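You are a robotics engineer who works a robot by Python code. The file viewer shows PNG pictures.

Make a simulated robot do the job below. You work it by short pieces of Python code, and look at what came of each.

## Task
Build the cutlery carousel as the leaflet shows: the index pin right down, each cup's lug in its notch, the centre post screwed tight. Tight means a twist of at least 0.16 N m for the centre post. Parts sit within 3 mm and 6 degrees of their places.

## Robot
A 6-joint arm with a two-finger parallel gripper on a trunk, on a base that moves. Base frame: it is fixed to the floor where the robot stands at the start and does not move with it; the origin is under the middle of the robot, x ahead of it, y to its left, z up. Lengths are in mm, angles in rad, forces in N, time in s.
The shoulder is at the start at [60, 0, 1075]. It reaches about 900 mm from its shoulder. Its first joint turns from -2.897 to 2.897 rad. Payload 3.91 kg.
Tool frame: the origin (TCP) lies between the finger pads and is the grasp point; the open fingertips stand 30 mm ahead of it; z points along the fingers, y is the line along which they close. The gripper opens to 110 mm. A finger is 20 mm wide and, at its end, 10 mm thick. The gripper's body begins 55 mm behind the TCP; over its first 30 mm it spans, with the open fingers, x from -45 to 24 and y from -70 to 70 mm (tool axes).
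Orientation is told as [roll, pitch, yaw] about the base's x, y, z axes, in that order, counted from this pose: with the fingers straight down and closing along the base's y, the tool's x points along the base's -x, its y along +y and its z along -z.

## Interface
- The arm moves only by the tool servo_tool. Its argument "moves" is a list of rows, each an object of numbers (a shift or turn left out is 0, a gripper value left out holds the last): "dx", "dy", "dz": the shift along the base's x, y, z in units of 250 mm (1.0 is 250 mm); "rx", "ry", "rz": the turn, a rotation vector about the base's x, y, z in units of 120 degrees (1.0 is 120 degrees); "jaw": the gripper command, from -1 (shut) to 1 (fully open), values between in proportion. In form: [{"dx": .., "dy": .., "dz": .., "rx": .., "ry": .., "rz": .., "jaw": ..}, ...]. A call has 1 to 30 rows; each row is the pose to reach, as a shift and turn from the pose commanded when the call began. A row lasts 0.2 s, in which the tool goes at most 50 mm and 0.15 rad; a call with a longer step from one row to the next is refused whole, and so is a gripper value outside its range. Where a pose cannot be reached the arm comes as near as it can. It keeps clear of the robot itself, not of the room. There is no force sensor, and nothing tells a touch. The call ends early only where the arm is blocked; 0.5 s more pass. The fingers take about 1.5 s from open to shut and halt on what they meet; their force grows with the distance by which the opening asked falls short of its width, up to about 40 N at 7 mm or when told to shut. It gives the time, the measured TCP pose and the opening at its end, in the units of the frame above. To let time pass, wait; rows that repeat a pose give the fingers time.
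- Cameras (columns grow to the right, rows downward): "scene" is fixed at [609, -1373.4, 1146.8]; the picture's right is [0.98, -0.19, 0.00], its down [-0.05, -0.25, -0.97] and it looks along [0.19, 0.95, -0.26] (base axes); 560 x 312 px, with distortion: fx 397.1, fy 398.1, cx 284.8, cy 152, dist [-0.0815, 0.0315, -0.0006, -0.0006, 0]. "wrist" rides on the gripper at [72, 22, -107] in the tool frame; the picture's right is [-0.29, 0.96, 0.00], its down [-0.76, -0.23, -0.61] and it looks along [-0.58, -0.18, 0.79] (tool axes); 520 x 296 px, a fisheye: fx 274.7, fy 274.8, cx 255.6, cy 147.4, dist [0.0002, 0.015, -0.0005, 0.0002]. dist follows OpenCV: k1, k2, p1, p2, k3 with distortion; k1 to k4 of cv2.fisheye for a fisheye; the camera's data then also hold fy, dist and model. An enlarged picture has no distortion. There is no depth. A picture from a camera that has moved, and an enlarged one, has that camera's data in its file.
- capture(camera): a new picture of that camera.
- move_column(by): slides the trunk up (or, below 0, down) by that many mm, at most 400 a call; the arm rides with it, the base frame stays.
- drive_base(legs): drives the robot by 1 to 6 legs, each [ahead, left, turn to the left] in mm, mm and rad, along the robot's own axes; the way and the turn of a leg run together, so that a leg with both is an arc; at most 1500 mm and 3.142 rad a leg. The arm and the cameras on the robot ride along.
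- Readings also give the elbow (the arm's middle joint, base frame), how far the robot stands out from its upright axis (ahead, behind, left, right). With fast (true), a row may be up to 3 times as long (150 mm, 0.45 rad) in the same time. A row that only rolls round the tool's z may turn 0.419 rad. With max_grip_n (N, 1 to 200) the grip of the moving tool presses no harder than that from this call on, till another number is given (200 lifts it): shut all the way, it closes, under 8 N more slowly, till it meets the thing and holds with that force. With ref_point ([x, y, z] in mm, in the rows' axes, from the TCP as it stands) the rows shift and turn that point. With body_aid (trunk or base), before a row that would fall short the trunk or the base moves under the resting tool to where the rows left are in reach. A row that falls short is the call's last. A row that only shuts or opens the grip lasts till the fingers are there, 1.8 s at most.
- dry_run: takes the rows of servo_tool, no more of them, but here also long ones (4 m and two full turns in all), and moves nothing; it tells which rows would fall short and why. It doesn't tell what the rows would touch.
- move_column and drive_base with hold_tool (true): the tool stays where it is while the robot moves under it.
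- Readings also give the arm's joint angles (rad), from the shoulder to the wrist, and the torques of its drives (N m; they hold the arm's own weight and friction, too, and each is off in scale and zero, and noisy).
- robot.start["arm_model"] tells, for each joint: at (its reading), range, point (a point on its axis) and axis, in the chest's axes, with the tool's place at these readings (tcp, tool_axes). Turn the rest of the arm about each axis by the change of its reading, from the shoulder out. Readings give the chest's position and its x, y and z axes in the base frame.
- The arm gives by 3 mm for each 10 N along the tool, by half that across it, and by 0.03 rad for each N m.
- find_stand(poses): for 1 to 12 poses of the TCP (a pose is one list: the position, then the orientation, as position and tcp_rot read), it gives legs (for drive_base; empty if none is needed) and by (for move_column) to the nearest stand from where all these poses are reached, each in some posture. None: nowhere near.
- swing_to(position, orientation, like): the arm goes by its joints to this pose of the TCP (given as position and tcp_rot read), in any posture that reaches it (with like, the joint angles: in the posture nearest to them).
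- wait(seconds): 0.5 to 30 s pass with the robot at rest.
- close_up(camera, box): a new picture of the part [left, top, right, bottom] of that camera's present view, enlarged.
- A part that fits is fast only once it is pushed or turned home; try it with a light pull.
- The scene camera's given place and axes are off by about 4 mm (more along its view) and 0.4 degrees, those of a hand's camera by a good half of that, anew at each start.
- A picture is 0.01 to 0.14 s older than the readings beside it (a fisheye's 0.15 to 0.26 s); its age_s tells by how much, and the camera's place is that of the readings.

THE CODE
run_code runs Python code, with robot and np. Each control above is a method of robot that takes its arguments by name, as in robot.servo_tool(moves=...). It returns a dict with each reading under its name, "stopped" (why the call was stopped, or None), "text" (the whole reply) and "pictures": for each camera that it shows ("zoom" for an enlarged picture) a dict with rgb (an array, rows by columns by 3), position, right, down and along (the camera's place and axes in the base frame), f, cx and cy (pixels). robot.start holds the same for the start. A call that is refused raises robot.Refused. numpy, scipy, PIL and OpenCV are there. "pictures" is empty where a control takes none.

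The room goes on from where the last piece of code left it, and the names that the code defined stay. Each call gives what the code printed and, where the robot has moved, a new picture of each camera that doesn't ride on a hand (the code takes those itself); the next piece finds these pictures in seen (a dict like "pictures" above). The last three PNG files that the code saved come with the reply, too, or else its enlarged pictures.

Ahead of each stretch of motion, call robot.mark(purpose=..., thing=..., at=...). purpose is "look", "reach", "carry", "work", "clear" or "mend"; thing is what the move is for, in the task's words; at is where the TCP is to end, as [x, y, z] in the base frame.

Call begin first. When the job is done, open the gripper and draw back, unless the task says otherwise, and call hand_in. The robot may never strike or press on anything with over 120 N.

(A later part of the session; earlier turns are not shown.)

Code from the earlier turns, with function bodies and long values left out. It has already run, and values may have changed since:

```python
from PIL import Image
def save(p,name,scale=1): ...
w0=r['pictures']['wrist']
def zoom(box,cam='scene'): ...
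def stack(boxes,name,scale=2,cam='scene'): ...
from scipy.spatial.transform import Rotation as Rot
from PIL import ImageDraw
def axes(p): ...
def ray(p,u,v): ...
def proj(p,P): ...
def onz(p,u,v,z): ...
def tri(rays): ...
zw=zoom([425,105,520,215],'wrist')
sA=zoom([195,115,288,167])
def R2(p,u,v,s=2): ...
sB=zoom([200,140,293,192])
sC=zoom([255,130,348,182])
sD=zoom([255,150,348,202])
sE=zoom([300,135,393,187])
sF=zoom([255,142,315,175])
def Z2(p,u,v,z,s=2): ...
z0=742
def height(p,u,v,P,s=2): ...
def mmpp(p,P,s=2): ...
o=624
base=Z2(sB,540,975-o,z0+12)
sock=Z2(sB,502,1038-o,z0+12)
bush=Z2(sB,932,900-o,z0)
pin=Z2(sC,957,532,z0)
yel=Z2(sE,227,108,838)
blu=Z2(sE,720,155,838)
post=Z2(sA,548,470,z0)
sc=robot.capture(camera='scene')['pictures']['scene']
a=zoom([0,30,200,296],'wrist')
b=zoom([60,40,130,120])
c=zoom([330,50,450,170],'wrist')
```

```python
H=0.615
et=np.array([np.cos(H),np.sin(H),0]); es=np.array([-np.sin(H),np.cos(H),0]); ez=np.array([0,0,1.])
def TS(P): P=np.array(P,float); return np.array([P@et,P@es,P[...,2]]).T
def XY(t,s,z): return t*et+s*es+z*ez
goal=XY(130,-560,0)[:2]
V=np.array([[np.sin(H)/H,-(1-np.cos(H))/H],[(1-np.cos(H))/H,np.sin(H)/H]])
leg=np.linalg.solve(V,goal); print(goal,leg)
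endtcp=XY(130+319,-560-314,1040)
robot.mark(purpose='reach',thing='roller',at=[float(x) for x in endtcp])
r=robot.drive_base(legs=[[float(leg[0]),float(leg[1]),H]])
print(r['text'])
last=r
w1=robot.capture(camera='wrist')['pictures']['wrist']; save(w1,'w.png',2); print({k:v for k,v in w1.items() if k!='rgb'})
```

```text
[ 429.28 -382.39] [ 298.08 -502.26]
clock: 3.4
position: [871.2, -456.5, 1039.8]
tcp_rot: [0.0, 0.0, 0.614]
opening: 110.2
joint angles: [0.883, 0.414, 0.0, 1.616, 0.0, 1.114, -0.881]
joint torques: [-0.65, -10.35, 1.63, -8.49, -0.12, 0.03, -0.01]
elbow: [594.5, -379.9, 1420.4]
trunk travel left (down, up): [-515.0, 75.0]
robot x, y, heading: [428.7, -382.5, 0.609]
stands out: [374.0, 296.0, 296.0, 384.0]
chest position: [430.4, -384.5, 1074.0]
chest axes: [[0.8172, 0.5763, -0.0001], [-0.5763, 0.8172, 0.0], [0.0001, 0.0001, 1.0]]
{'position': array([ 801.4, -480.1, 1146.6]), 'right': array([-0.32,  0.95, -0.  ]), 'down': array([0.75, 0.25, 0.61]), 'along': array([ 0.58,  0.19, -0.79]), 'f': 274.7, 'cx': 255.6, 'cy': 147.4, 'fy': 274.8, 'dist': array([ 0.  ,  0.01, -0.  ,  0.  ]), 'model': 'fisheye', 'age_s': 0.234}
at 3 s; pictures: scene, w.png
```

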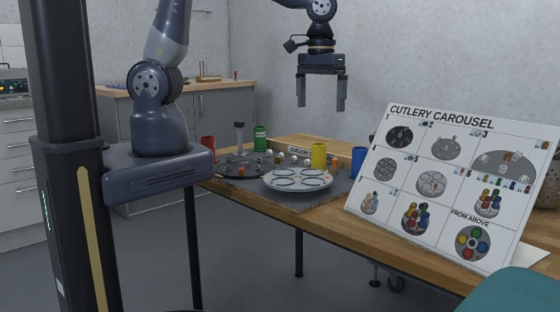

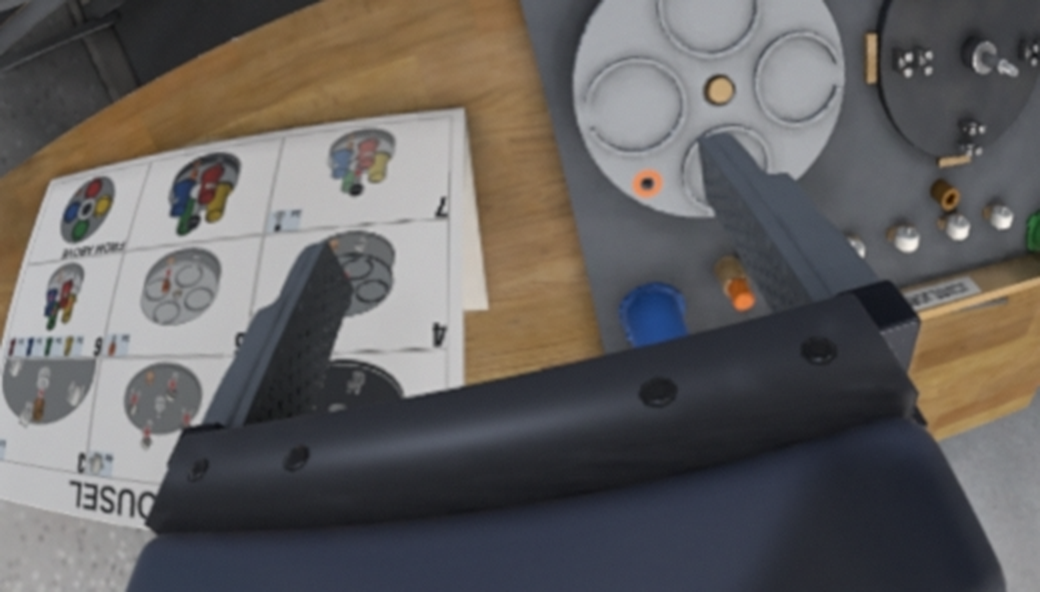

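```python
import time
from scipy.spatial.transform import Slerp
R0=Rot.from_matrix(np.diag([-1.,1,-1]))
def Rread(rpy): return Rot.from_euler('xyz',rpy)*R0
def Ryaw(deg): return Rot.from_euler('z',H+np.radians(deg))*R0   # yaw counted from the table's normal
cmd=dict(p=np.array(last['position'],float),R=Rread([0,0,0.614]),open=110.)
log=[]
def plan(wps,rad=30,acc=14.):
    # wps: dicts p (base), R, open, v (mm per row)
    P=[cmd['p']];Rs=[cmd['R']];O=[cmd['open']];Vv=[]
    for w in wps:
        P.append(np.array(w.get('p',P[-1]),float));Rs.append(w.get('R',Rs[-1]));O.append(w.get('open',O[-1]));Vv.append(w.get('v',46.))
    n=len(wps); P=np.array(P); L=np.linalg.norm(np.diff(P,axis=0),axis=1)
    u=np.linspace(0,n,400*n+1); i=np.minimum(u.astype(int),n-1); f=u-i
    pos=P[i]+(P[i+1]-P[i])*f[:,None]
    for k in range(1,n):
        r_=min(wps[k-1].get('r',rad),L[k-1]*.49,L[k]*.49)
        if r_<=0.05: continue
        a,b=k-r_/L[k-1],k+r_/L[k]; A=P[k]+(P[k-1]-P[k])*r_/L[k-1]; B=P[k]+(P[k+1]-P[k])*r_/L[k]
        m=(u>a)&(u<b); q=np.where(u[m]<k,.5*(u[m]-a)/(k-a),.5+.5*(u[m]-k)/(b-k))[:,None]
        pos[m]=(1-q)**2*A+2*q*(1-q)*P[k]+q*q*B
    sl=Slerp(np.arange(n+1),Rot.concatenate(Rs)); rr=sl(u); op=np.interp(u,np.arange(n+1),O)
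    dp=np.linalg.norm(np.diff(pos,axis=0),axis=1); da=(rr[1:]*rr[:-1].inv()).magnitude()
    ds=np.maximum(np.maximum(dp,da/0.143*46),1e-6); vm=np.array(Vv)[i[:-1]].astype(float)
    v=np.r_[vm,vm[-1]]; v[0]=min(v[0],8); v[-1]=min(v[-1],5)
    for k in range(len(ds)): v[k+1]=min(v[k+1],np.sqrt(v[k]**2+2*acc*ds[k]))
    for k in range(len(ds)-1,-1,-1): v[k]=min(v[k],np.sqrt(v[k+1]**2+2*acc*ds[k]))
    T=np.r_[0,np.cumsum(ds/((v[1:]+v[:-1])/2))]; N=max(1,int(np.ceil(T[-1]-1e-6)))
    uu=np.interp(np.linspace(0,T[-1],N+1)[1:],T,u)
    return [(np.array([np.interp(x,u,pos[:,c]) for c in range(3)]),sl(min(x,n)),float(np.interp(x,u,op))) for x in uu]
def torows(seq,jaw=True):
    rows=[]
    for p,R,o_ in seq:
        d=(p-cmd['p'])/250; rv=(R*cmd['R'].inv()).as_rotvec()/np.radians(120)
        row=dict(dx=float(d[0]),dy=float(d[1]),dz=float(d[2]),rx=float(rv[0]),ry=float(rv[1]),rz=float(rv[2]))
        if jaw: row['jaw']=float(np.clip(o_/55-1,-1,1))
        rows.append(row)
    return rows
def report(r):
    global last
    last=r; p=np.array(r['position']); e=(Rread(r['tcp_rot'])*cmd['R'].inv()).as_rotvec()
    log.append((cmd['p'].copy(),cmd['R'],r))
    print('t=%.1f'%r['clock'],'stopped',r['stopped'],'TS',TS(p),'err',TS(p-cmd['p']),'roterr(mrad)',TS(e*1000).round(1),'open',r['opening'],'q',r['joint angles'],'tau',r['joint torques'])
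def run(seq,**kw):
    while seq:
        part,seq=seq[:30],seq[30:]
        r=robot.servo_tool(moves=torows(part),**kw)
        cmd['p'],cmd['R'],cmd['open']=part[-1]
        report(r)
        if r['stopped']: print(r['text']); break
    return r
def go(*wps,**kw): return run(plan(list(wps)),**kw)
def dry(*wps):
    seq=plan(list(wps)); print(len(seq),'rows'); 
    if len(seq)>30: seq=[seq[int(k)] for k in np.linspace(0,len(seq)-1,30)]
    print(robot.dry_run(moves=torows(seq))['text'])
def grip(o_,**kw): return run([(cmd['p'].copy(),cmd['R'],o_)],**kw)
def mark(purpose,thing,p): robot.mark(purpose=purpose,thing=thing,at=[float(x) for x in p])
stops={}
def snap(name,boxes=None):
    w=robot.capture(camera='wrist')['pictures']['wrist']
    if boxes is None: boxes=[[x,y,min(x+96,520),y+96] for y in (0,80,140) for x in (0,85,170,255,340,424) if not (y==140 and 100<x<400)]
    stops[name]=dict(w=w,tiles=[zoom(b,'wrist') for b in boxes],read=last,cmd=dict(cmd))
    return w
t0=time.time(); snap('s1'); print(time.time()-t0)
for t in stops['s1']['tiles'][:6]: print(t['rgb'].shape,t['f'],t['cx'],t['cy'])
np.set_printoptions(precision=5); print(w1['position'],axes(w1),axes(stops['s1']['tiles'][0]));np.set_printoptions(precision=2)
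save(stops['s1']['tiles'][4],'a.png')
```

```text
18.552260875701904
(520, 520, 3) 602.6 919.8 589.5
(520, 520, 3) 996.8 800.5 702.2
(520, 520, 3) 1219.0 452.5 750.5
(520, 520, 3) 1203.2 19.1 747.5
(520, 520, 3) 953.4 -306.5 690.4
(520, 520, 3) 563.1 -400.5 577.3
[ 801.4 -480.1 1146.6] [[-0.315   0.9491 -0.0003]
 [ 0.754   0.2505  0.6072]
 [ 0.5763  0.191  -0.7946]] [[-0.315   0.9491 -0.0003]
 [ 0.754   0.2505  0.6072]
 [ 0.5763  0.191  -0.7946]]
at 3 s; pictures: a.png
```

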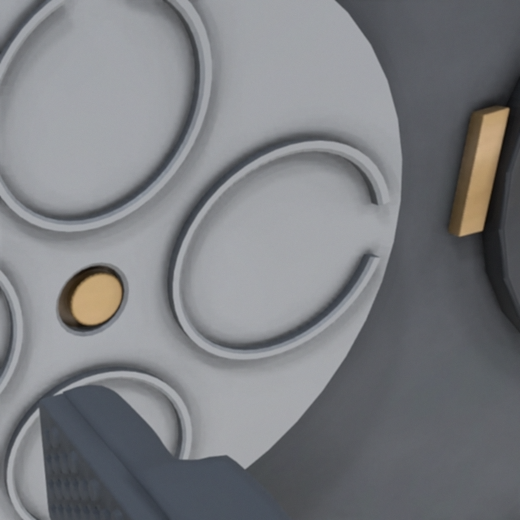

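```python
from scipy.ndimage import map_coordinates
def fix(p):
    return p
def sample(st,P):
    # colour of world points P from the best tile of a stop
    out=np.zeros((len(P),3),np.float32); best=np.zeros(len(P))
    for t in st['tiles']:
        t=fix(t); uv=proj(t,P); h,w=t['rgb'].shape[:2]
        ok=(uv[:,0]>=0)&(uv[:,0]<=w-1)&(uv[:,1]>=0)&(uv[:,1]<=h-1)&(((P-t['position'])@t['along'])>0)
        sc_=t['f']*(1+((uv[:,0]-t['cx'])**2+(uv[:,1]-t['cy'])**2)/t['f']**2)**.75
        sc_=np.where(ok,sc_,0); m=sc_>best
        if m.any():
            for c in range(3): out[m,c]=map_coordinates(t['rgb'][...,c].astype(np.float32),[uv[m,1],uv[m,0]],order=1)
            best[m]=sc_[m]
    return out
def ortho(st,t,s,z,ht,hs=None,k=4,step=10,gain=1.,grid=True):
    if isinstance(st,str): st=stops[st]
    if 'tiles' not in st: st=dict(tiles=[st])
    hs=hs or ht; nt,ns=int(2*ht*k),int(2*hs*k)
    tt=t+ht-(np.arange(nt)+.5)/k; ss=s+hs-(np.arange(ns)+.5)/k
    S,T=np.meshgrid(ss,tt); P=T.reshape(-1,1)*et+S.reshape(-1,1)*es+z*ez
    im=Image.fromarray(np.clip(sample(st,P)*gain,0,255).reshape(nt,ns,3).astype(np.uint8))
    if grid:
        d=ImageDraw.Draw(im)
        for a in np.arange(np.ceil((t-ht)/step)*step,t+ht,step):
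            y=(t+ht-a)*k-.5; d.line([(0,y),(8,y)],fill=(255,255,0)); d.text((10,y-5),'%d'%a,fill=(255,255,0))
            for b in np.arange(np.ceil((s-hs)/step)*step,s+hs,step):
                x=(s+hs-b)*k-.5; d.line([(x-2,y),(x+2,y)],fill=(0,255,255)); d.line([(x,y-2),(x,y+2)],fill=(0,255,255))
        for b in np.arange(np.ceil((s-hs)/step)*step,s+hs,step):
            x=(s+hs-b)*k-.5; d.line([(x,0),(x,8)],fill=(255,255,0)); d.text((x-10,10),'%d'%b,fill=(255,255,0))
    return np.array(im)
save(ortho('s1',620,-600,760,220,300,k=2,step=50),'a.png')
A=XY(470,-545,935)
dry(dict(p=XY(455,-700,1000)),dict(p=A,open=50))
mark('reach','roller',XY(717,-427,785))
go(dict(p=XY(455,-700,1000),R=Ryaw(0),r=100),dict(p=A))
w=snap('s2'); save(w,'w.png',2)
save(ortho('s2',580,-550,760,190,290,k=2,step=50),'b.png')
```

```text
11 rows
every row is in reach
t=5.9 stopped None TS [ 471.3  -544.85  934.1 ] err [ 1.3   0.15 -0.9 ] roterr(mrad) [-1.  0. -1.] open 110.2 q [-0.058, 0.365, 0.0, 2.128, -0.002, 0.651, 0.059] tau [-0.13, -7.93, 1.82, -5.54, 0.07, 0.07, -0.03]
at 6 s; pictures: scene, a.png, w.png, b.png
```

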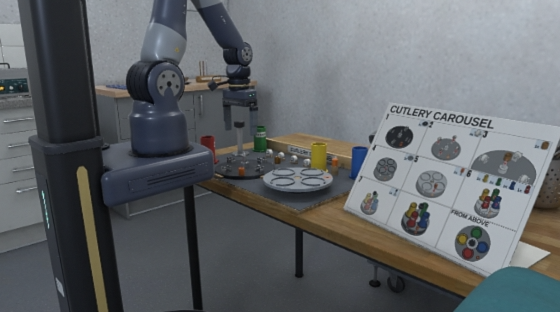

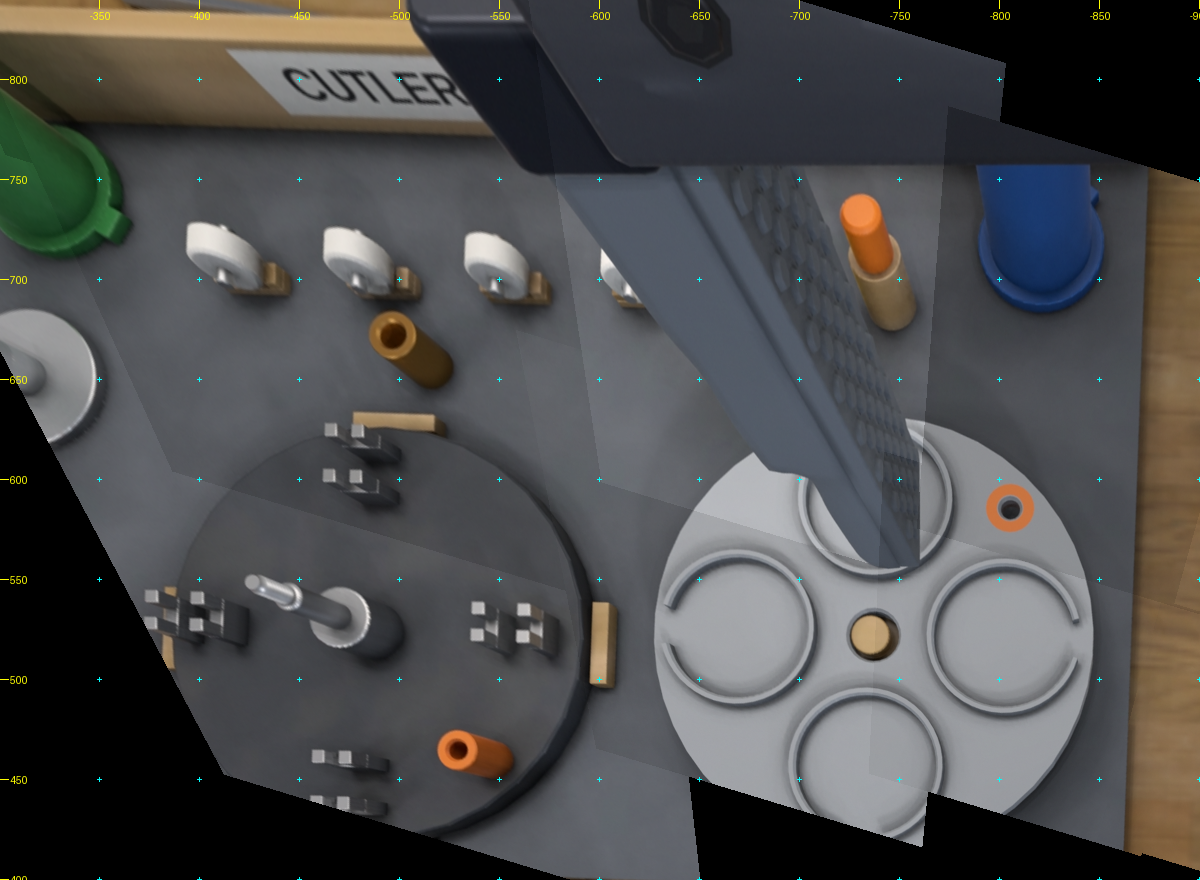

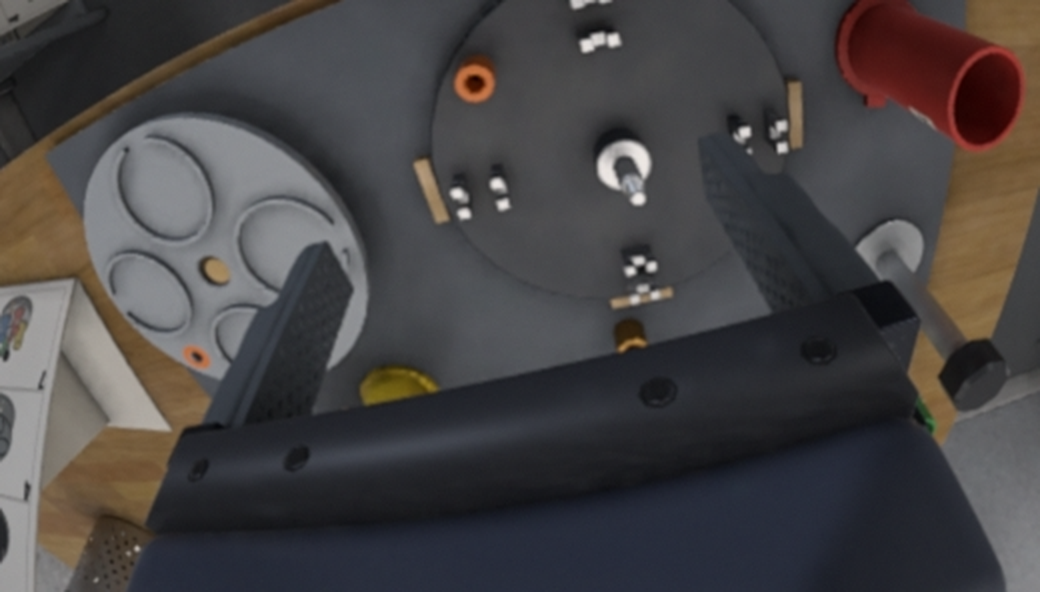

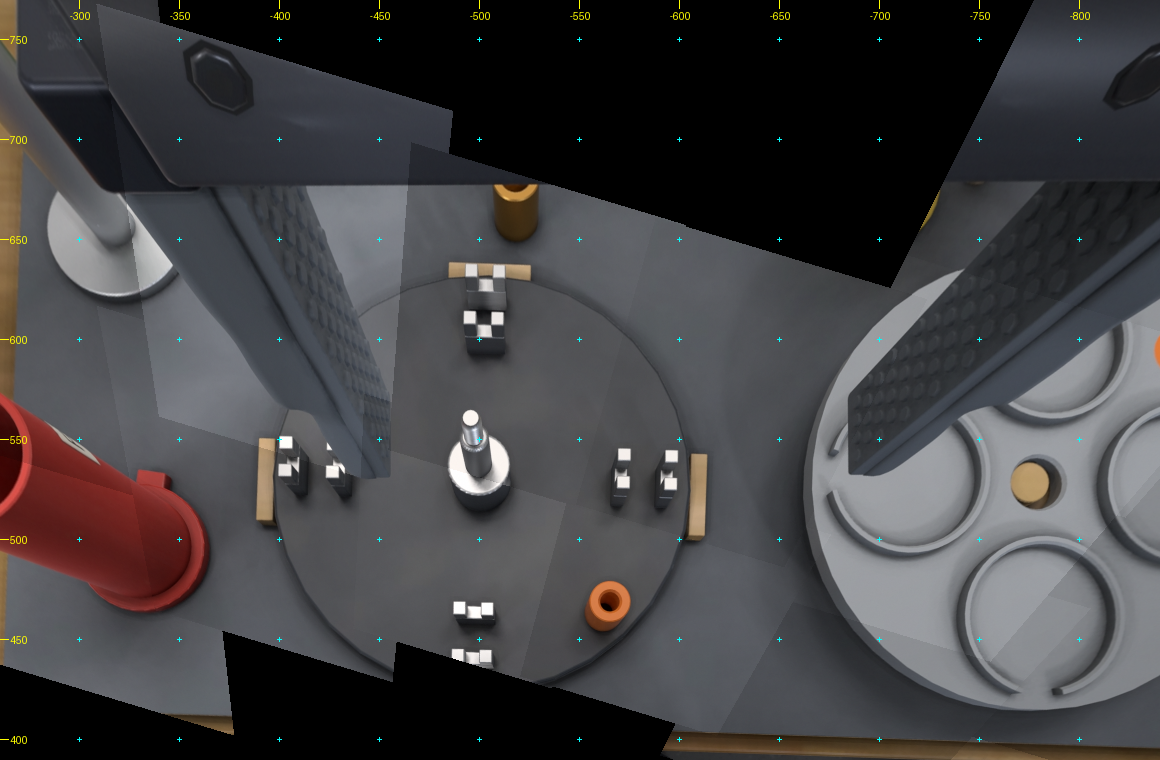

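```python
def oray(st,t,s,z):
    if isinstance(st,str): st=stops[st]
    p=fix(st['tiles'][0] if 'tiles' in st else st)
    o_=np.array(p['position'],float); d=XY(t,s,z)-o_; return o_,d/np.linalg.norm(d)
def T2(*obs):
    P,e=tri([oray(*o_) for o_ in obs]); return TS(P),e
print('sock',T2(('s1',464.5,-529,760),('s2',468.5,-565,760)))
print('stud',T2(('s1',548,-426.5,760),('s2',560.5,-495.5,760)))
print('plat',T2(('s1',522.5,-737.5,760),('s2',529,-779,760)))
print('chock',T2(('s1',517,-601.5,760),('s2',521,-609.5,760)))
print('brk',T2(('s1',535.5,-539,760),('s2',542.5,-572.5,760)))
save(np.hstack([ortho('s1',530,-500,785,115,115,k=4),ortho('s2',530,-500,785,115,115,k=4)]),'a.png')
```

```text
sock (array([ 457.95, -559.61,  796.77]), [1.7, 1.7])
stud (array([ 518.99, -502.81,  829.92]), [1.7, 1.7])
plat (array([ 511.53, -747.56,  794.22]), [1.7, 1.7])
chock (array([ 515.53, -606.75,  768.78]), [1.6, 1.6])
brk (array([ 523.18, -566.54,  794.67]), [1.7, 1.7])
at 6 s; pictures: a.png
```

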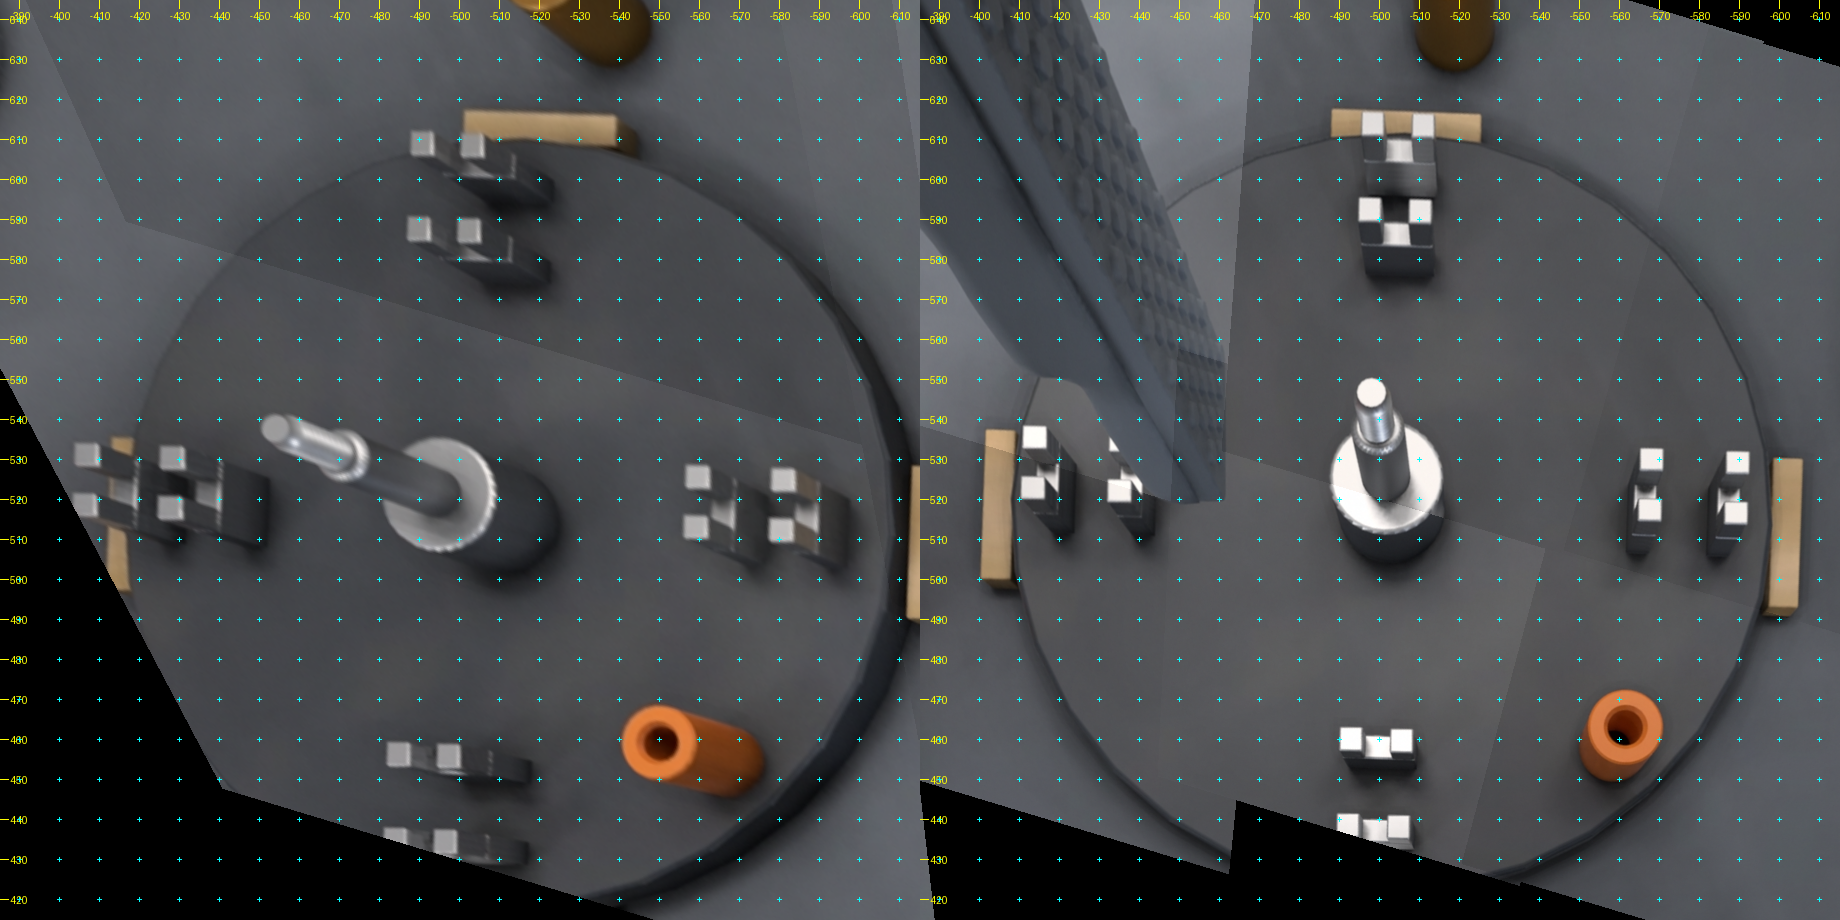

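```python
def toolpts(r,Q):
    return np.array(r['position'])+Rread(r['tcp_rot']).apply(np.array(Q,float))
def overlay(p,P,s=2,col=(255,0,0),labels=None):
    im=Image.fromarray(p['rgb']).resize((p['rgb'].shape[1]*s,p['rgb'].shape[0]*s),Image.LANCZOS); d=ImageDraw.Draw(im)
    for n,(u,v) in enumerate(proj(fix(p),P)):
        x,y=(u+.5)*s-.5,(v+.5)*s-.5
        d.line([(x-5,y),(x+5,y)],fill=col); d.line([(x,y-5),(x,y+5)],fill=col)
        if labels: d.text((x+5,y+3),str(labels[n]),fill=col)
    return np.array(im)
Q=[[10,55,30],[-10,55,30],[10,-55,30],[-10,-55,30]]
fR=zoom([335,55,395,115],'wrist'); fL=zoom([135,110,195,170],'wrist')
tp=toolpts(last,Q); print((proj(fR,tp)+.5)*2-.5,(proj(fL,tp)+.5)*2-.5)
save(np.hstack([overlay(fR,tp),overlay(fL,tp)]),'a.png')
u,v=proj(sc,last['position'])[0]; sf2=zoom([u-35,v-22,u+35,v+18]); save(overlay(sf2,tp),'b.png'); print((proj(sf2,tp)+.5)*2-.5)
sG=zoom([212,148,268,180]); save(sG,'c.png',3)
print((proj(b,toolpts(robot.start,Q))+.5)*2-.5); sf0=b
```

```text
[[  238.47   241.69]
 [  276.94   711.15]
 [-2396.74   981.65]
 [-2182.23  1346.85]] [[3280.06 -639.59]
 [3320.34 -148.09]
 [ 521.11  135.12]
 [ 745.7   517.46]]
[[353.65 464.65]
 [431.71 450.84]
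 [713.4  541.78]
 [792.05 526.21]]
[[542.04 478.55]
 [604.05 477.  ]
 [445.07 524.62]
 [514.4  522.71]]
at 6 s; pictures: b.png, c.png
```

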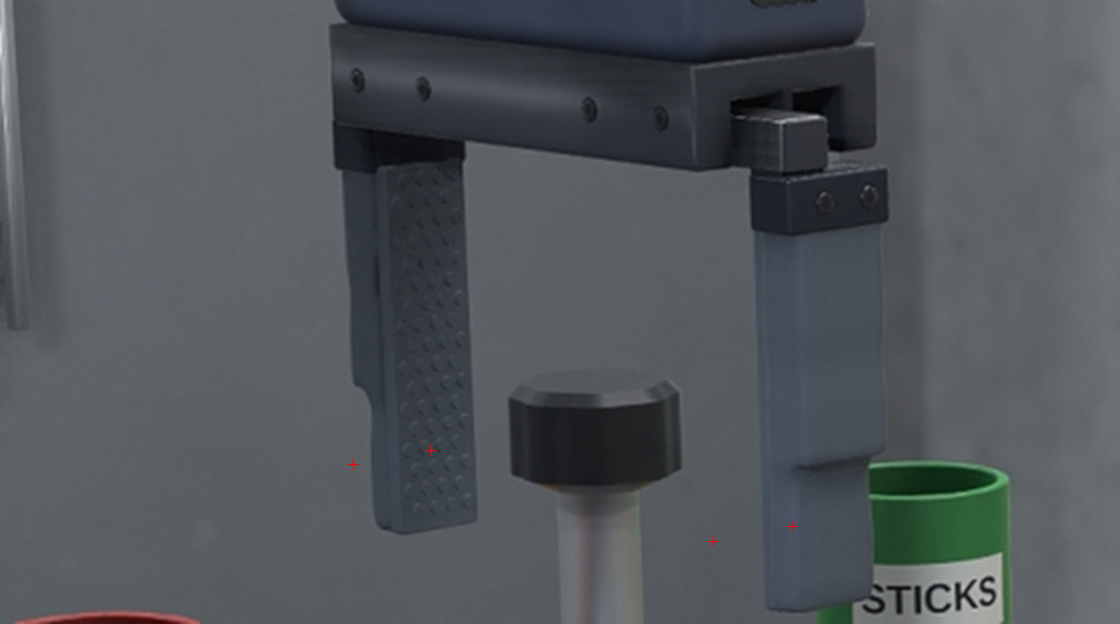

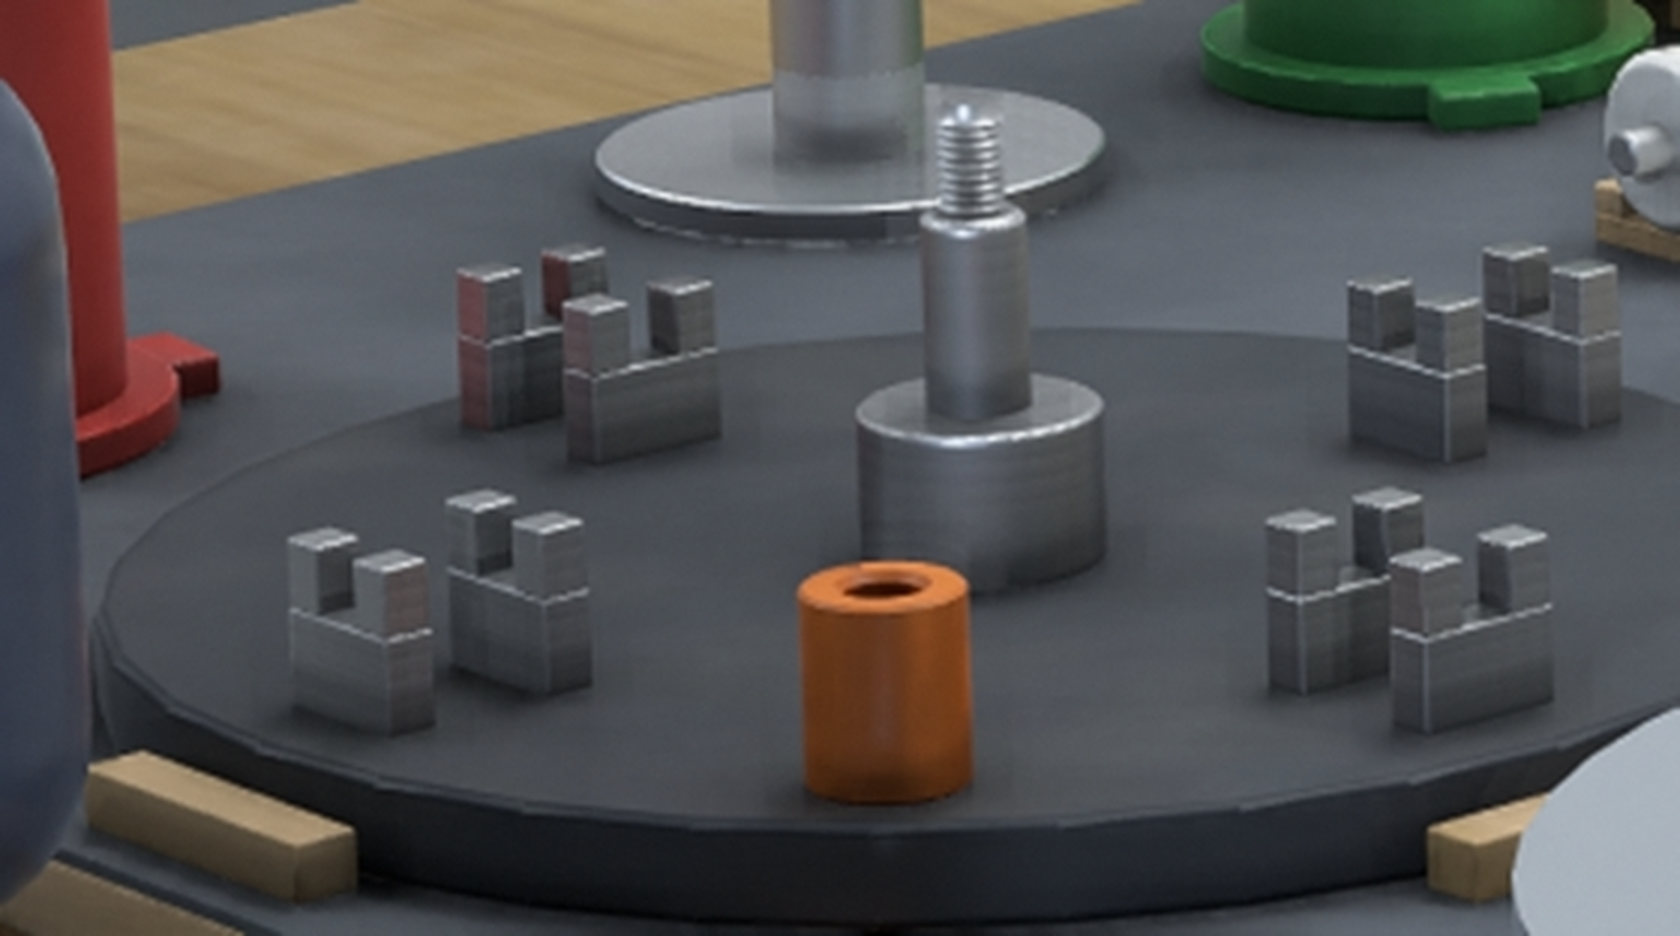

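View /workdir/runs/start0/a.png

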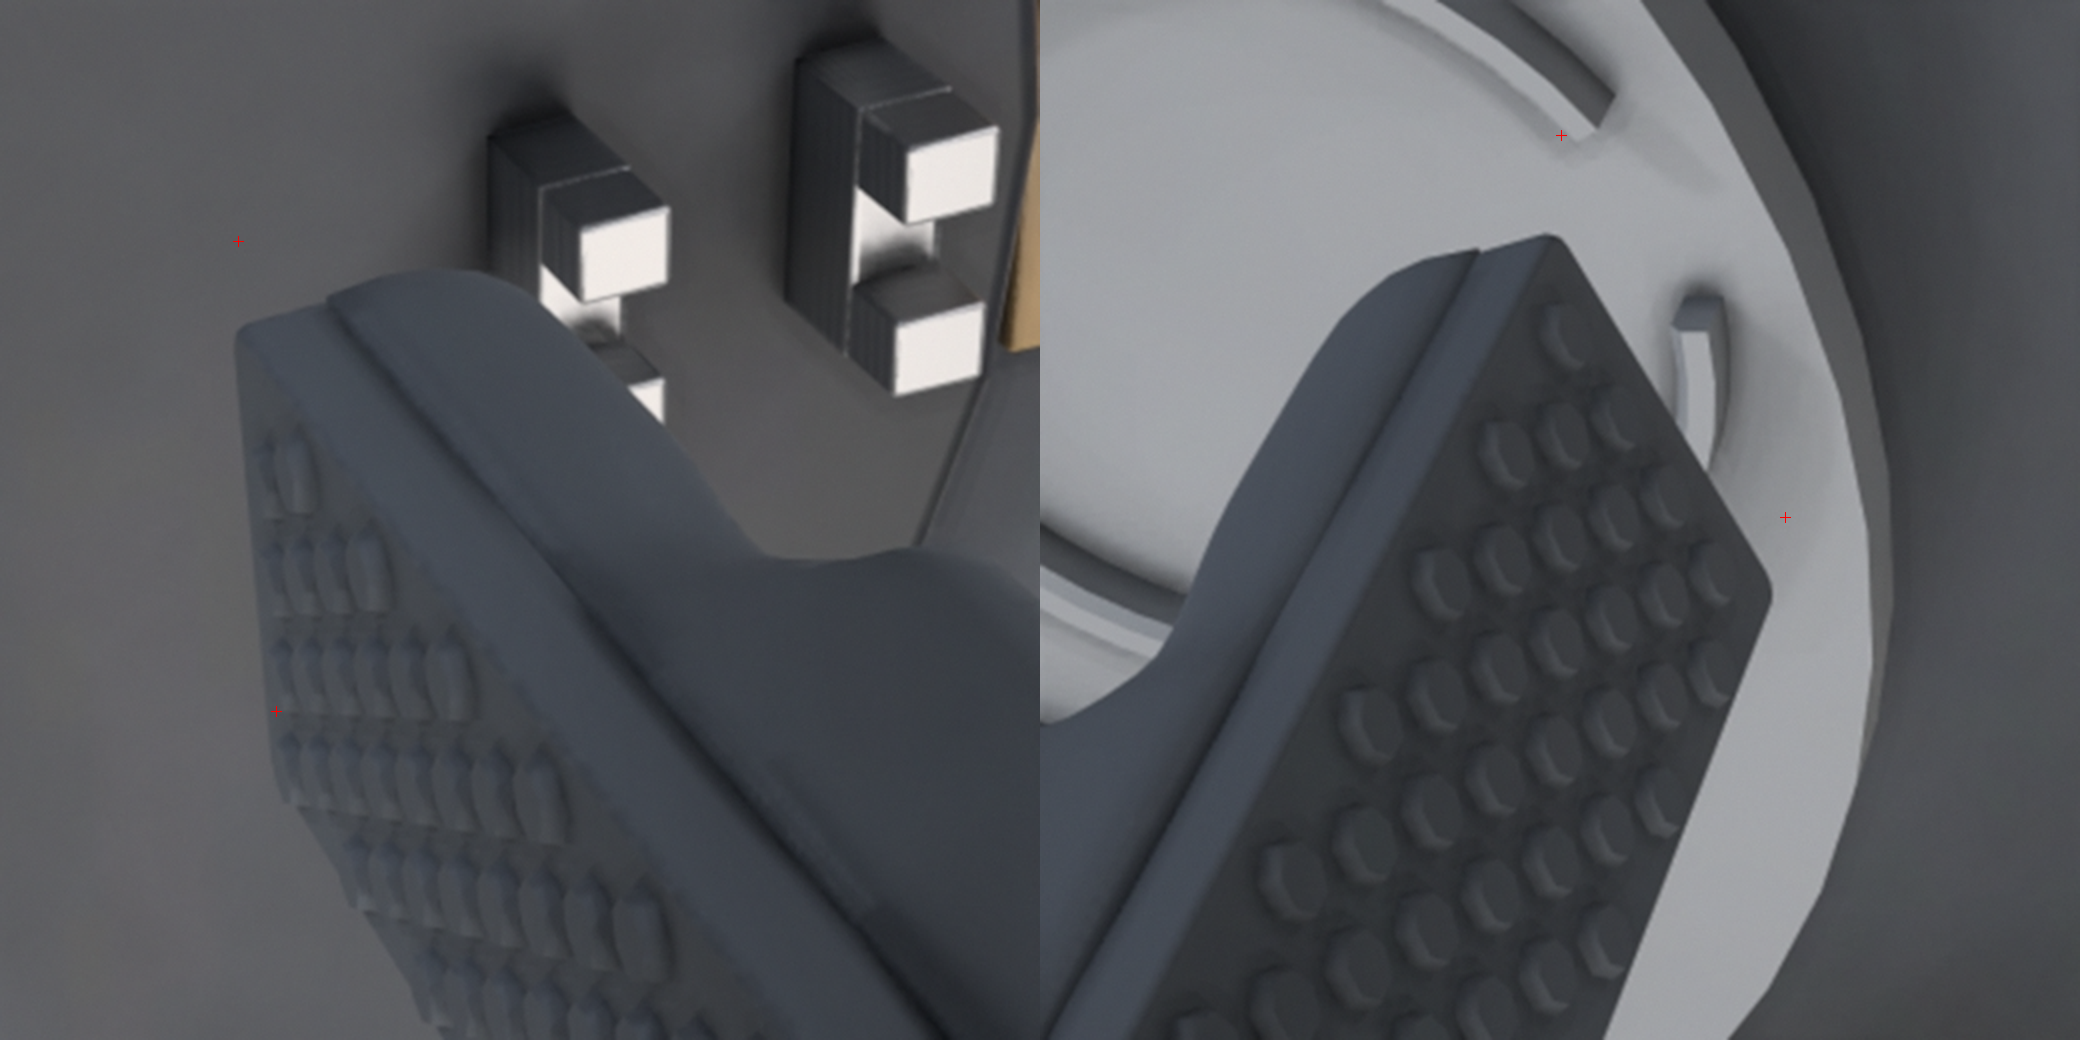

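```python
from scipy.optimize import least_squares
from scipy import ndimage as ndi
def camtool(p,r):
    Rt=Rread(r['tcp_rot']); return Rt.inv().apply(p['position']-np.array(r['position'])),Rt.inv().apply(axes(p))
np.set_printoptions(precision=4)
for p,r_ in [(w0,robot.start),(stops['s1']['w'],stops['s1']['read']),(stops['s2']['w'],stops['s2']['read'])]: print(*camtool(p,r_))
np.set_printoptions(precision=2)
def blob(st,t,s,z,h=5.5,k=12,frac=.5,dark=False):
    im=ortho(st,t,s,z,h,k=k,grid=False).astype(float).mean(2)
    if dark: im=255-im
    c=im.shape[0]//2; ref=np.median(im[c-6:c+6,c-6:c+6]); bg=np.percentile(im,30)
    lab,n=ndi.label(ndi.binary_opening(im>bg+(ref-bg)*frac,iterations=3))
    if lab[c,c]==0: return None
    m=lab==lab[c,c]; y,x=ndi.center_of_mass(m)
    return t+h-(y+.5)/k,s+h-(x+.5)/k,m.sum()/k/k
# prong key: (direction index, plate, side); 0:+t 1:+s 2:-t 3:-s
g1={(0,0,1):(587.5,-490),(0,0,-1):(587.2,-502.5),(0,1,1):(609,-490.7),(0,1,-1):(608.5,-503.2),(1,0,-1):(530.5,-428.2),(1,0,1):(518,-427.7),(1,1,-1):(531.2,-406.7),(1,1,1):(518.6,-406.5),(2,0,-1):(456.3,-484.7),(2,0,1):(456,-497.2),(3,0,1):(525.7,-559.5),(3,0,-1):(513,-559),(3,1,1):(525,-581),(3,1,-1):(512.4,-580.3)}
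g2={(0,0,1):(592.5,-497.5),(0,0,-1):(592,-510.2),(0,1,1):(614,-498.2),(0,1,-1):(613.5,-511),(1,0,1):(522.2,-434.8),(1,1,-1):(535.7,-413.6),(1,1,1):(523,-413.2),(2,0,-1):(460.2,-492.7),(2,0,1):(459.7,-505.3),(3,0,1):(530,-567.8),(3,0,-1):(517.4,-567.5),(3,1,1):(529.4,-589.4),(3,1,-1):(516.6,-589)}
OBS=[]  # (camera id, feature, normalised xy in the given camera axes, sigma rad)
CAM={}
def addray(cid,feat,p,d,sig):
    c=axes(p)@d; OBS.append((cid,feat,c/np.linalg.norm(c),sig)); CAM[cid]=(np.array(p['position'],float),axes(p))
for sn,g in (('s1',g1),('s2',g2)):
    for k_,(t,s) in g.items():
        r_=blob(sn,t,s,785); print(sn,k_,np.array(r_)-[t,s,0] if r_ else None)
        if r_ and 24<r_[2]<42 and abs(r_[0]-t)<.6 and abs(r_[1]-s)<.6: t,s=r_[:2]
        addray(sn,('prong',)+k_,stops[sn]['w'],oray(sn,t,s,785)[1],.0005)
```

```text
[  71.794    20.7    -106.0718] [[-0.2893  0.9573  0.0006]
 [-0.7612 -0.2296 -0.6064]
 [-0.5804 -0.176   0.7951]]
[  70.648    20.9252 -106.8   ] [[-0.2894  0.9572  0.0003]
 [-0.7606 -0.2297 -0.6072]
 [-0.5811 -0.1759  0.7946]]
[  70.4269   20.7839 -107.8208] [[-0.2888  0.9574  0.0009]
 [-0.7611 -0.229  -0.6068]
 [-0.5806 -0.176   0.7949]]
s1 (0, 0, 1) [ 0.16  0.11 36.32]
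s1 (0, 0, -1) [ 0.05  0.14 36.46]
s1 (0, 1, 1) [ 0.11 -0.04 35.97]
s1 (0, 1, -1) [ 1.56 -0.74 56.13]
s1 (1, 0, -1) [-0.05 -0.03 37.25]
s1 (1, 0, 1) [-0.1  -0.03 38.15]
s1 (1, 1, -1) [ 0.06 -0.18 35.61]
s1 (1, 1, 1) [ 0.21  0.02 35.17]
s1 (2, 0, -1) [ 0.04 -0.09 36.31]
s1 (2, 0, 1) [-0.48 -0.11 39.44]
s1 (3, 0, 1) [ 0.01  0.   34.78]
s1 (3, 0, -1) [ 0.18 -0.03 34.53]
s1 (3, 1, 1) [-0.03  0.07 34.57]
s1 (3, 1, -1) [ 0.01 -0.16 35.46]
s2 (0, 0, 1) [ 0.13  0.05 31.23]
s2 (0, 0, -1) [ 0.15  0.13 31.46]
s2 (0, 1, 1) [ 0.2   0.02 31.94]
s2 (0, 1, -1) [ 0.38  0.38 32.89]
s2 (1, 0, 1) [ 0.77 -0.86 41.84]
s2 (1, 1, -1) [ 0.01 -0.08 32.18]
s2 (1, 1, 1) [ 0.55 -0.74 39.56]
s2 (2, 0, -1) [ 0.12 -0.05 29.51]
s2 (2, 0, 1) [-0.36  1.3  44.06]
s2 (3, 0, 1) [ 0.21 -0.11 29.58]
s2 (3, 0, -1) [ 0.85  0.27 37.65]
s2 (3, 1, 1) [ 0.03 -0.06 29.99]
s2 (3, 1, -1) [ 0.65 -0.01 34.06]
at 6 s; pictures: none, as the robot has not moved
```

```python
r=robot.capture(camera='wrist'); print(r['text']); print(TS(r['pictures']['wrist']['position']),TS(stops['s2']['w']['position']), TS(cmd['p']+cmd['R'].apply([72,22,-107])))
print(last['text'])
def addpx(cid,feat,p,u,v,s,sigpx):
    addray(cid,feat,p,ray(p,(u+.5)/s-.5,(v+.5)/s-.5)[1],sigpx/s/p['f'])
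sg={(1,1,1):(489,272),(1,1,-1):(573,252),(1,0,1):(595,303),(1,0,-1):(680,286),(0,0,1):(1380,285),(0,0,-1):(1448,304),(0,1,1):(1515,251),(0,1,-1):(1584,269),(2,1,-1):(322,538),(2,1,1):(389,560),(2,0,-1):(480,500),(2,0,1):(548,522),(3,0,-1):(1300,519),(3,0,1):(1387,497),(3,1,-1):(1426,559),(3,1,1):(1512,535)}
for k_,(u,v) in sg.items(): addpx('scene',('prong',)+k_,sG,u,v,3,2.5)
addpx('scene','sock',sG,884,587,3,3)
addray('s1','sock',stops['s1']['w'],oray('s1',459.2,-550,785)[1],.0007); addray('s2','sock',stops['s2']['w'],oray('s2',463.2,-561.5,785)[1],.0007)
addray('s1','stud',stops['s1']['w'],oray('s1',537.5,-454,785)[1],.0007); addray('s2','stud',stops['s2']['w'],oray('s2',546.6,-498,785)[1],.0007); addpx('scene','stud',sG,967,113,3,5)
addpx('scene','red',sA,150,265,2,2);addpx('s0','red',zw,459,483,2,6)
addpx('scene','post',sA,533,70,2,2);addpx('s0','post',zw,827,797,2,6)
addpx('scene','green',sA,777,145,2,2);addpx('s0','green',zw,760,838,2,8)
addpx('scene','plat',sD,515,953-624,2,2); addray('s1','plat',stops['s1']['w'],oray('s1',522.5,-737.5,760)[1],.002); addray('s2','plat',stops['s2']['w'],oray('s2',529,-779,760)[1],.002)
addpx('scene','idx',sD,868,949-624,2,2); addray('s1','idx',stops['s1']['w'],oray('s1',585.7,-805.3,760)[1],.0015)
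addpx('scene','bush',sF,419,911-624,2,2); addray('s1','bush',stops['s1']['w'],oray('s1',672.5,-496.7,760)[1],.0015)
for f_,p,u,v in [((1,1),fR,235,328),((-1,1),fR,273,785),((1,-1),fL,513,232),((-1,-1),fL,737,593)]: addpx('s2',('fin','s2')+f_,p,u,v,2,6)
addpx('scene',('fin','s2',1,1),sf2,398,534,2,3); addpx('scene',('fin','s2',-1,1),sf2,477,523,2,3)
addpx('scene',('fin','s0',1,1),sf0,578,523,2,3); addpx('scene',('fin','s0',-1,1),sf0,643,521,2,3)
MP=np.array([72,22,-107.]); 
a_=np.array([-.5808,-.176,.7948]); a_/=np.linalg.norm(a_); r__=np.array([-.2892,.9573,0]); r__-=a_*(r__@a_); r__/=np.linalg.norm(r__); MA=np.array([r__,np.cross(a_,r__),a_])
def toolfromcam(cid):
    pos,A_=CAM[cid]; Rt=Rot.from_matrix(A_.T@MA); return pos-Rt.apply(MP),Rt
for cid,r_ in (('s0',robot.start),('s1',stops['s1']['read']),('s2',stops['s2']['read'])):
    p,Rt=toolfromcam(cid); print(cid,TS(p),TS(r_['position']),(Rt*Rread(r_['tcp_rot']).inv()).as_rotvec()*1000)
```

```text
taken
[ 400.89 -523.89 1041.9 ] [ 400.89 -523.89 1041.9 ] [ 398. -523. 1042.]
clock: 5.9
position: [699.3, -173.1, 934.1]
tcp_rot: [-0.001, 0.0, 0.614]
opening: 110.2
joint angles: [-0.058, 0.365, 0.0, 2.128, -0.002, 0.651, 0.059]
joint torques: [-0.13, -7.93, 1.82, -5.54, 0.07, 0.07, -0.03]
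elbow: [561.6, -286.4, 1426.0]
joints allow a turn about the tool's z of: [2.967, -2.967]
trunk travel left (down, up): [-515.0, 75.0]
robot x, y, heading: [428.6, -382.4, 0.609]
stands out: [390.0, 296.0, 296.0, 296.0]
chest position: [429.1, -384.2, 1074.7]
chest axes: [[0.8173, 0.5762, -0.0003], [-0.5762, 0.8173, -0.0005], [0.0, 0.0006, 1.0]]
s0 [  78.63 -441.69 1038.73] [  79.25 -440.54 1039.7 ] [-0.09  0.54  0.21]
s1 [ 449.59 -876.57 1039.63] [ 448.19 -875.5  1039.8 ] [ 0.2  -0.32  0.17]
s2 [ 472.85 -546.07  934.91] [ 471.3  -544.85  934.1 ] [-0.57 -0.03  0.67]
at 6 s; pictures: none, as the robot has not moved
```

```python
READ={'s0':robot.start,'s1':stops['s1']['read'],'s2':stops['s2']['read']}
def basept(bp,key):
    t,s,yaw,zt,r1,r2,hw=bp; k,pl,sd=key; a=yaw+k*np.pi/2; r_=(r1,r2)[pl]
    return XY(t+r_*np.cos(a)-sd*hw*np.sin(a),s+r_*np.sin(a)+sd*hw*np.cos(a),zt)
SOL={}
def bundle(verbose=True):
    ids=[c for c in READ]; free=sorted({f for _,f,_,_ in OBS if isinstance(f,str)})
    MPg=np.mean([camtool(dict(position=CAM[c][0],right=CAM[c][1][0],down=CAM[c][1][1],along=CAM[c][1][2]),READ[c])[0] for c in ids if c in CAM],0)
    pri={}
    for c in ids:
        p=np.array(READ[c]['position'],float); Rt=Rread(READ[c]['tcp_rot'])
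        if c in CAM:
            Rc=Rot.from_matrix(CAM[c][1].T@MA); Rt=Rot.concatenate([Rt,Rc]).mean(); p=(p+CAM[c][0]-Rt.apply(MPg))/2
        pri[c]=(p,Rt)
    x0=np.r_[np.zeros(12),[515,-503,-.035,795,62,83,6.2],[10,55.4,30],np.zeros(6*len(ids))]
    pts0=[]
    for f in free:
        rs=[(CAM[c][0],d@CAM[c][1]) for c,ff,d,_ in OBS if ff==f]; pts0.append(tri(rs)[0])
    x0=np.r_[x0,np.ravel(pts0)]
    def unpack(x):
        S=dict(mp=MPg+x[0:3],ma=Rot.from_rotvec(x[3:6]).apply(MA),sp=CAM['scene'][0]+x[6:9],sa=Rot.from_rotvec(x[9:12]).apply(CAM['scene'][1]),base=x[12:19],fin=x[19:22],MPg=MPg)
        S['tool']={c:(pri[c][0]+x[22+6*i:25+6*i],Rot.from_rotvec(x[25+6*i:28+6*i])*pri[c][1]) for i,c in enumerate(ids)}
        n=22+6*len(ids); S['pts']={f:x[n+3*i:n+3*i+3] for i,f in enumerate(free)}
        S['cam']={c:(p+Rt.apply(S['mp']),Rt.apply(S['ma'])) for c,(p,Rt) in S['tool'].items()}; S['cam']['scene']=(S['sp'],S['sa'])
        return S
    def pt(S,f):
        if isinstance(f,str): return S['pts'][f]
        if f[0]=='prong': return basept(S['base'],f[1:])
        if f[0]=='fin': p,Rt=S['tool'][f[1]]; hg=S['fin'][1]-55.1+READ[f[1]]['opening']/2; return p+Rt.apply([f[2]*S['fin'][0],f[3]*hg,S['fin'][2]])
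    def res(x):
        S=unpack(x); out=[]
        for c,f,d,sig in OBS:
            pos,A_=S['cam'][c]; q=A_@(pt(S,f)-pos); q/=np.linalg.norm(q); out.append((q-d)/sig)
        out=np.ravel(out)
        sg_=np.r_[[2.5]*3,[.0045]*3,[5]*3,[.007]*3]
        return np.r_[out,x[:12]/sg_,(x[19:22]-[10,55.4,30])/[.5,.4,.3],x[22:22+6*len(ids)]/np.tile([.5,.5,.5,.001,.001,.001],len(ids))]
    so=least_squares(res,x0,x_scale='jac',loss='soft_l1',f_scale=2.); x=so.x; S=unpack(x); SOL.update(S); SOL['pri']=pri
    cov=np.linalg.pinv(so.jac.T@so.jac); sd=np.sqrt(np.diag(cov))
    if verbose:
        print('cost',so.cost,'n',len(OBS)); print('mount',S['mp'],x[:3],sd[:3],'rot mrad',x[3:6]*1e3,sd[3:6]*1e3); print('scene',x[6:9],sd[6:9],x[9:12]*1e3,sd[9:12]*1e3)
        print('base',x[12:19],np.degrees(x[14]),sd[12:19]); print('fin',x[19:22])
        for i,c in enumerate(ids): print(c,TS(x[22+6*i:25+6*i]),TS(x[25+6*i:28+6*i]*1e3),'tcp',TS(S['tool'][c][0]))
        for f in free: print(f,TS(S['pts'][f]))
        rr=np.linalg.norm(so.fun[:3*len(OBS)].reshape(-1,3),axis=1)
        print([(OBS[i][0],OBS[i][1],round(rr[i],1)) for i in np.argsort(-rr)[:6]])
bundle()
```

```text
cost 19.89706985746875 n 70
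mount [  73.81   22.64 -106.8 ] [2.85 1.84 0.1 ] [0.36 0.31 0.59] rot mrad [ 0.8  -3.06  6.65] [1.26 1.48 1.71]
scene [-2.51 -4.16 -1.81] [2.43 2.04 1.66] [14.12  5.82  4.98] [1.27 1.21 1.99]
base [ 519.56 -500.97   -0.04  792.85   64.32   85.27    6.15] -2.4491527979580754 [0.66 0.54 0.   0.74 0.12 0.16 0.04]
fin [ 9.9  55.71 29.99]
s0 [ 0.22 -0.09  0.02] [ 0.01 -0.18 -0.08] tcp [  79.08 -440.42 1039.3 ]
s1 [ 0.39 -0.12 -0.14] [ 0.18 -0.17 -0.18] tcp [ 448.74 -875.56 1039.62]
s2 [-0.63  0.28  0.14] [-0.26  0.14 -0.28] tcp [ 470.93 -544.58  934.7 ]
bush [ 654.58 -519.53  784.77]
green [ 739.19 -337.01  857.98]
idx [ 565.64 -809.55  795.09]
plat [ 508.94 -747.15  794.04]
post [ 647.82 -324.18  893.21]
red [ 492.19 -334.83  856.81]
sock [ 457.3  -558.36  795.75]
stud [ 519.47 -501.12  827.52]
[('scene', 'stud', np.float64(2.3)), ('scene', ('fin', 's2', 1, 1), np.float64(1.6)), ('s1', ('prong', 2, 0, 1), np.float64(1.6)), ('s2', ('prong', 0, 1, -1), np.float64(1.5)), ('s2', ('prong', 2, 0, -1), np.float64(1.3)), ('scene', ('fin', 's2', -1, 1), np.float64(1.3))]
at 6 s; pictures: none, as the robot has not moved
```

```python
def prior_tool(w,r):
    Rt=Rot.concatenate([Rread(r['tcp_rot']),Rot.from_matrix(axes(w).T@MA)]).mean()
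    return (np.array(r['position'])+np.array(w['position'])-Rt.apply(SOL['MPg']))/2,Rt
POSE={}
def toolpose(cid):
    if cid in POSE: return POSE[cid]
    if cid in SOL['tool']: return SOL['tool'][cid]
    return prior_tool(stops[cid]['w'],stops[cid]['read'])
def fix(p):
    if p.get('fixed'): return p
    q=dict(p); q['fixed']=True
    if np.allclose(p['position'],CAM['scene'][0],atol=.2): pos,A_=SOL['sp'],SOL['sa']
    else:
        cid=[c for c in stops if np.allclose(stops[c]['w']['position'],p['position'],atol=.01)]
        tp,Rt=toolpose(cid[-1]) if cid else toolpose('s0'); pos,A_=tp+Rt.apply(SOL['mp']),Rt.apply(SOL['ma'])
    q['position']=pos; q['right'],q['down'],q['along']=A_; return q
def S3(p,u,v,z,s=2): return TS(Z2(fix(p),u,v,z,s))
def Hh(p,u,v,ts,s=2): return height(fix(p),u,v,XY(ts[0],ts[1],0),s)
B=SOL['base']; bc=B[:2]
print('hub top',Hh(sG,980,410,bc,3),'shaft top',Hh(sG,974,218,bc,3),'stud',Hh(sG,967,113,bc,3),'hub foot',Hh(sG,983,560,bc,3))
m=mmpp(fix(sG),XY(*bc,800),3); print('hub',248*m,'shaft',104*m,'stud',66*m,'pitch',13*m/np.cos(.27))
pp=TS(basept(B,(3,1,-1))); print('prong h',Hh(sG,1426,559,pp,3),Hh(sG,1426,630,pp,3),Hh(sG,1426,720,pp,3))
bu=TS(SOL['pts']['bush']); print('bush',bu,Hh(sF,419,911-624,bu),Hh(sF,419,1021-624,bu),115*mmpp(fix(sF),SOL['pts']['bush']))
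for (u,v) in [(229,838),(444,893),(682,959),(929,1025)]: print([S3(sF,u,v-624,z) for z in (778,780)])
save(np.vstack([ortho('s1',690,-525,779,30,130,k=6),ortho('s1',690,-525,790,30,130,k=6)]),'a1.png')
save(zoom([270,146,300,166]),'a2.png',2)
```

```text
hub top 791.47685492978 shaft top 813.9448354138049 stud 826.1672049039864 hub foot 773.7992366679421
hub 28.029479172662896 shaft 11.75429771756831 stud 7.459458166918351 pitch 1.5245191779875367
prong h 792.8231405567783 784.8539676404664 774.7165064186008
bush [ 654.58 -519.53  784.77] 784.7770496738272 763.2240863852105 21.69389958800724
[array([ 687.17, -433.4 ,  778.  ]), array([ 681.8 , -439.08,  780.  ])]
[array([ 685.35, -495.58,  778.  ]), array([ 679.98, -500.92,  780.  ])]
[array([ 680.78, -562.8 ,  778.  ]), array([ 675.44, -567.77,  780.  ])]
[array([ 677.61, -626.84,  778.  ]), array([ 672.28, -631.46,  780.  ])]
at 6 s; pictures: a1.png, a2.png
```

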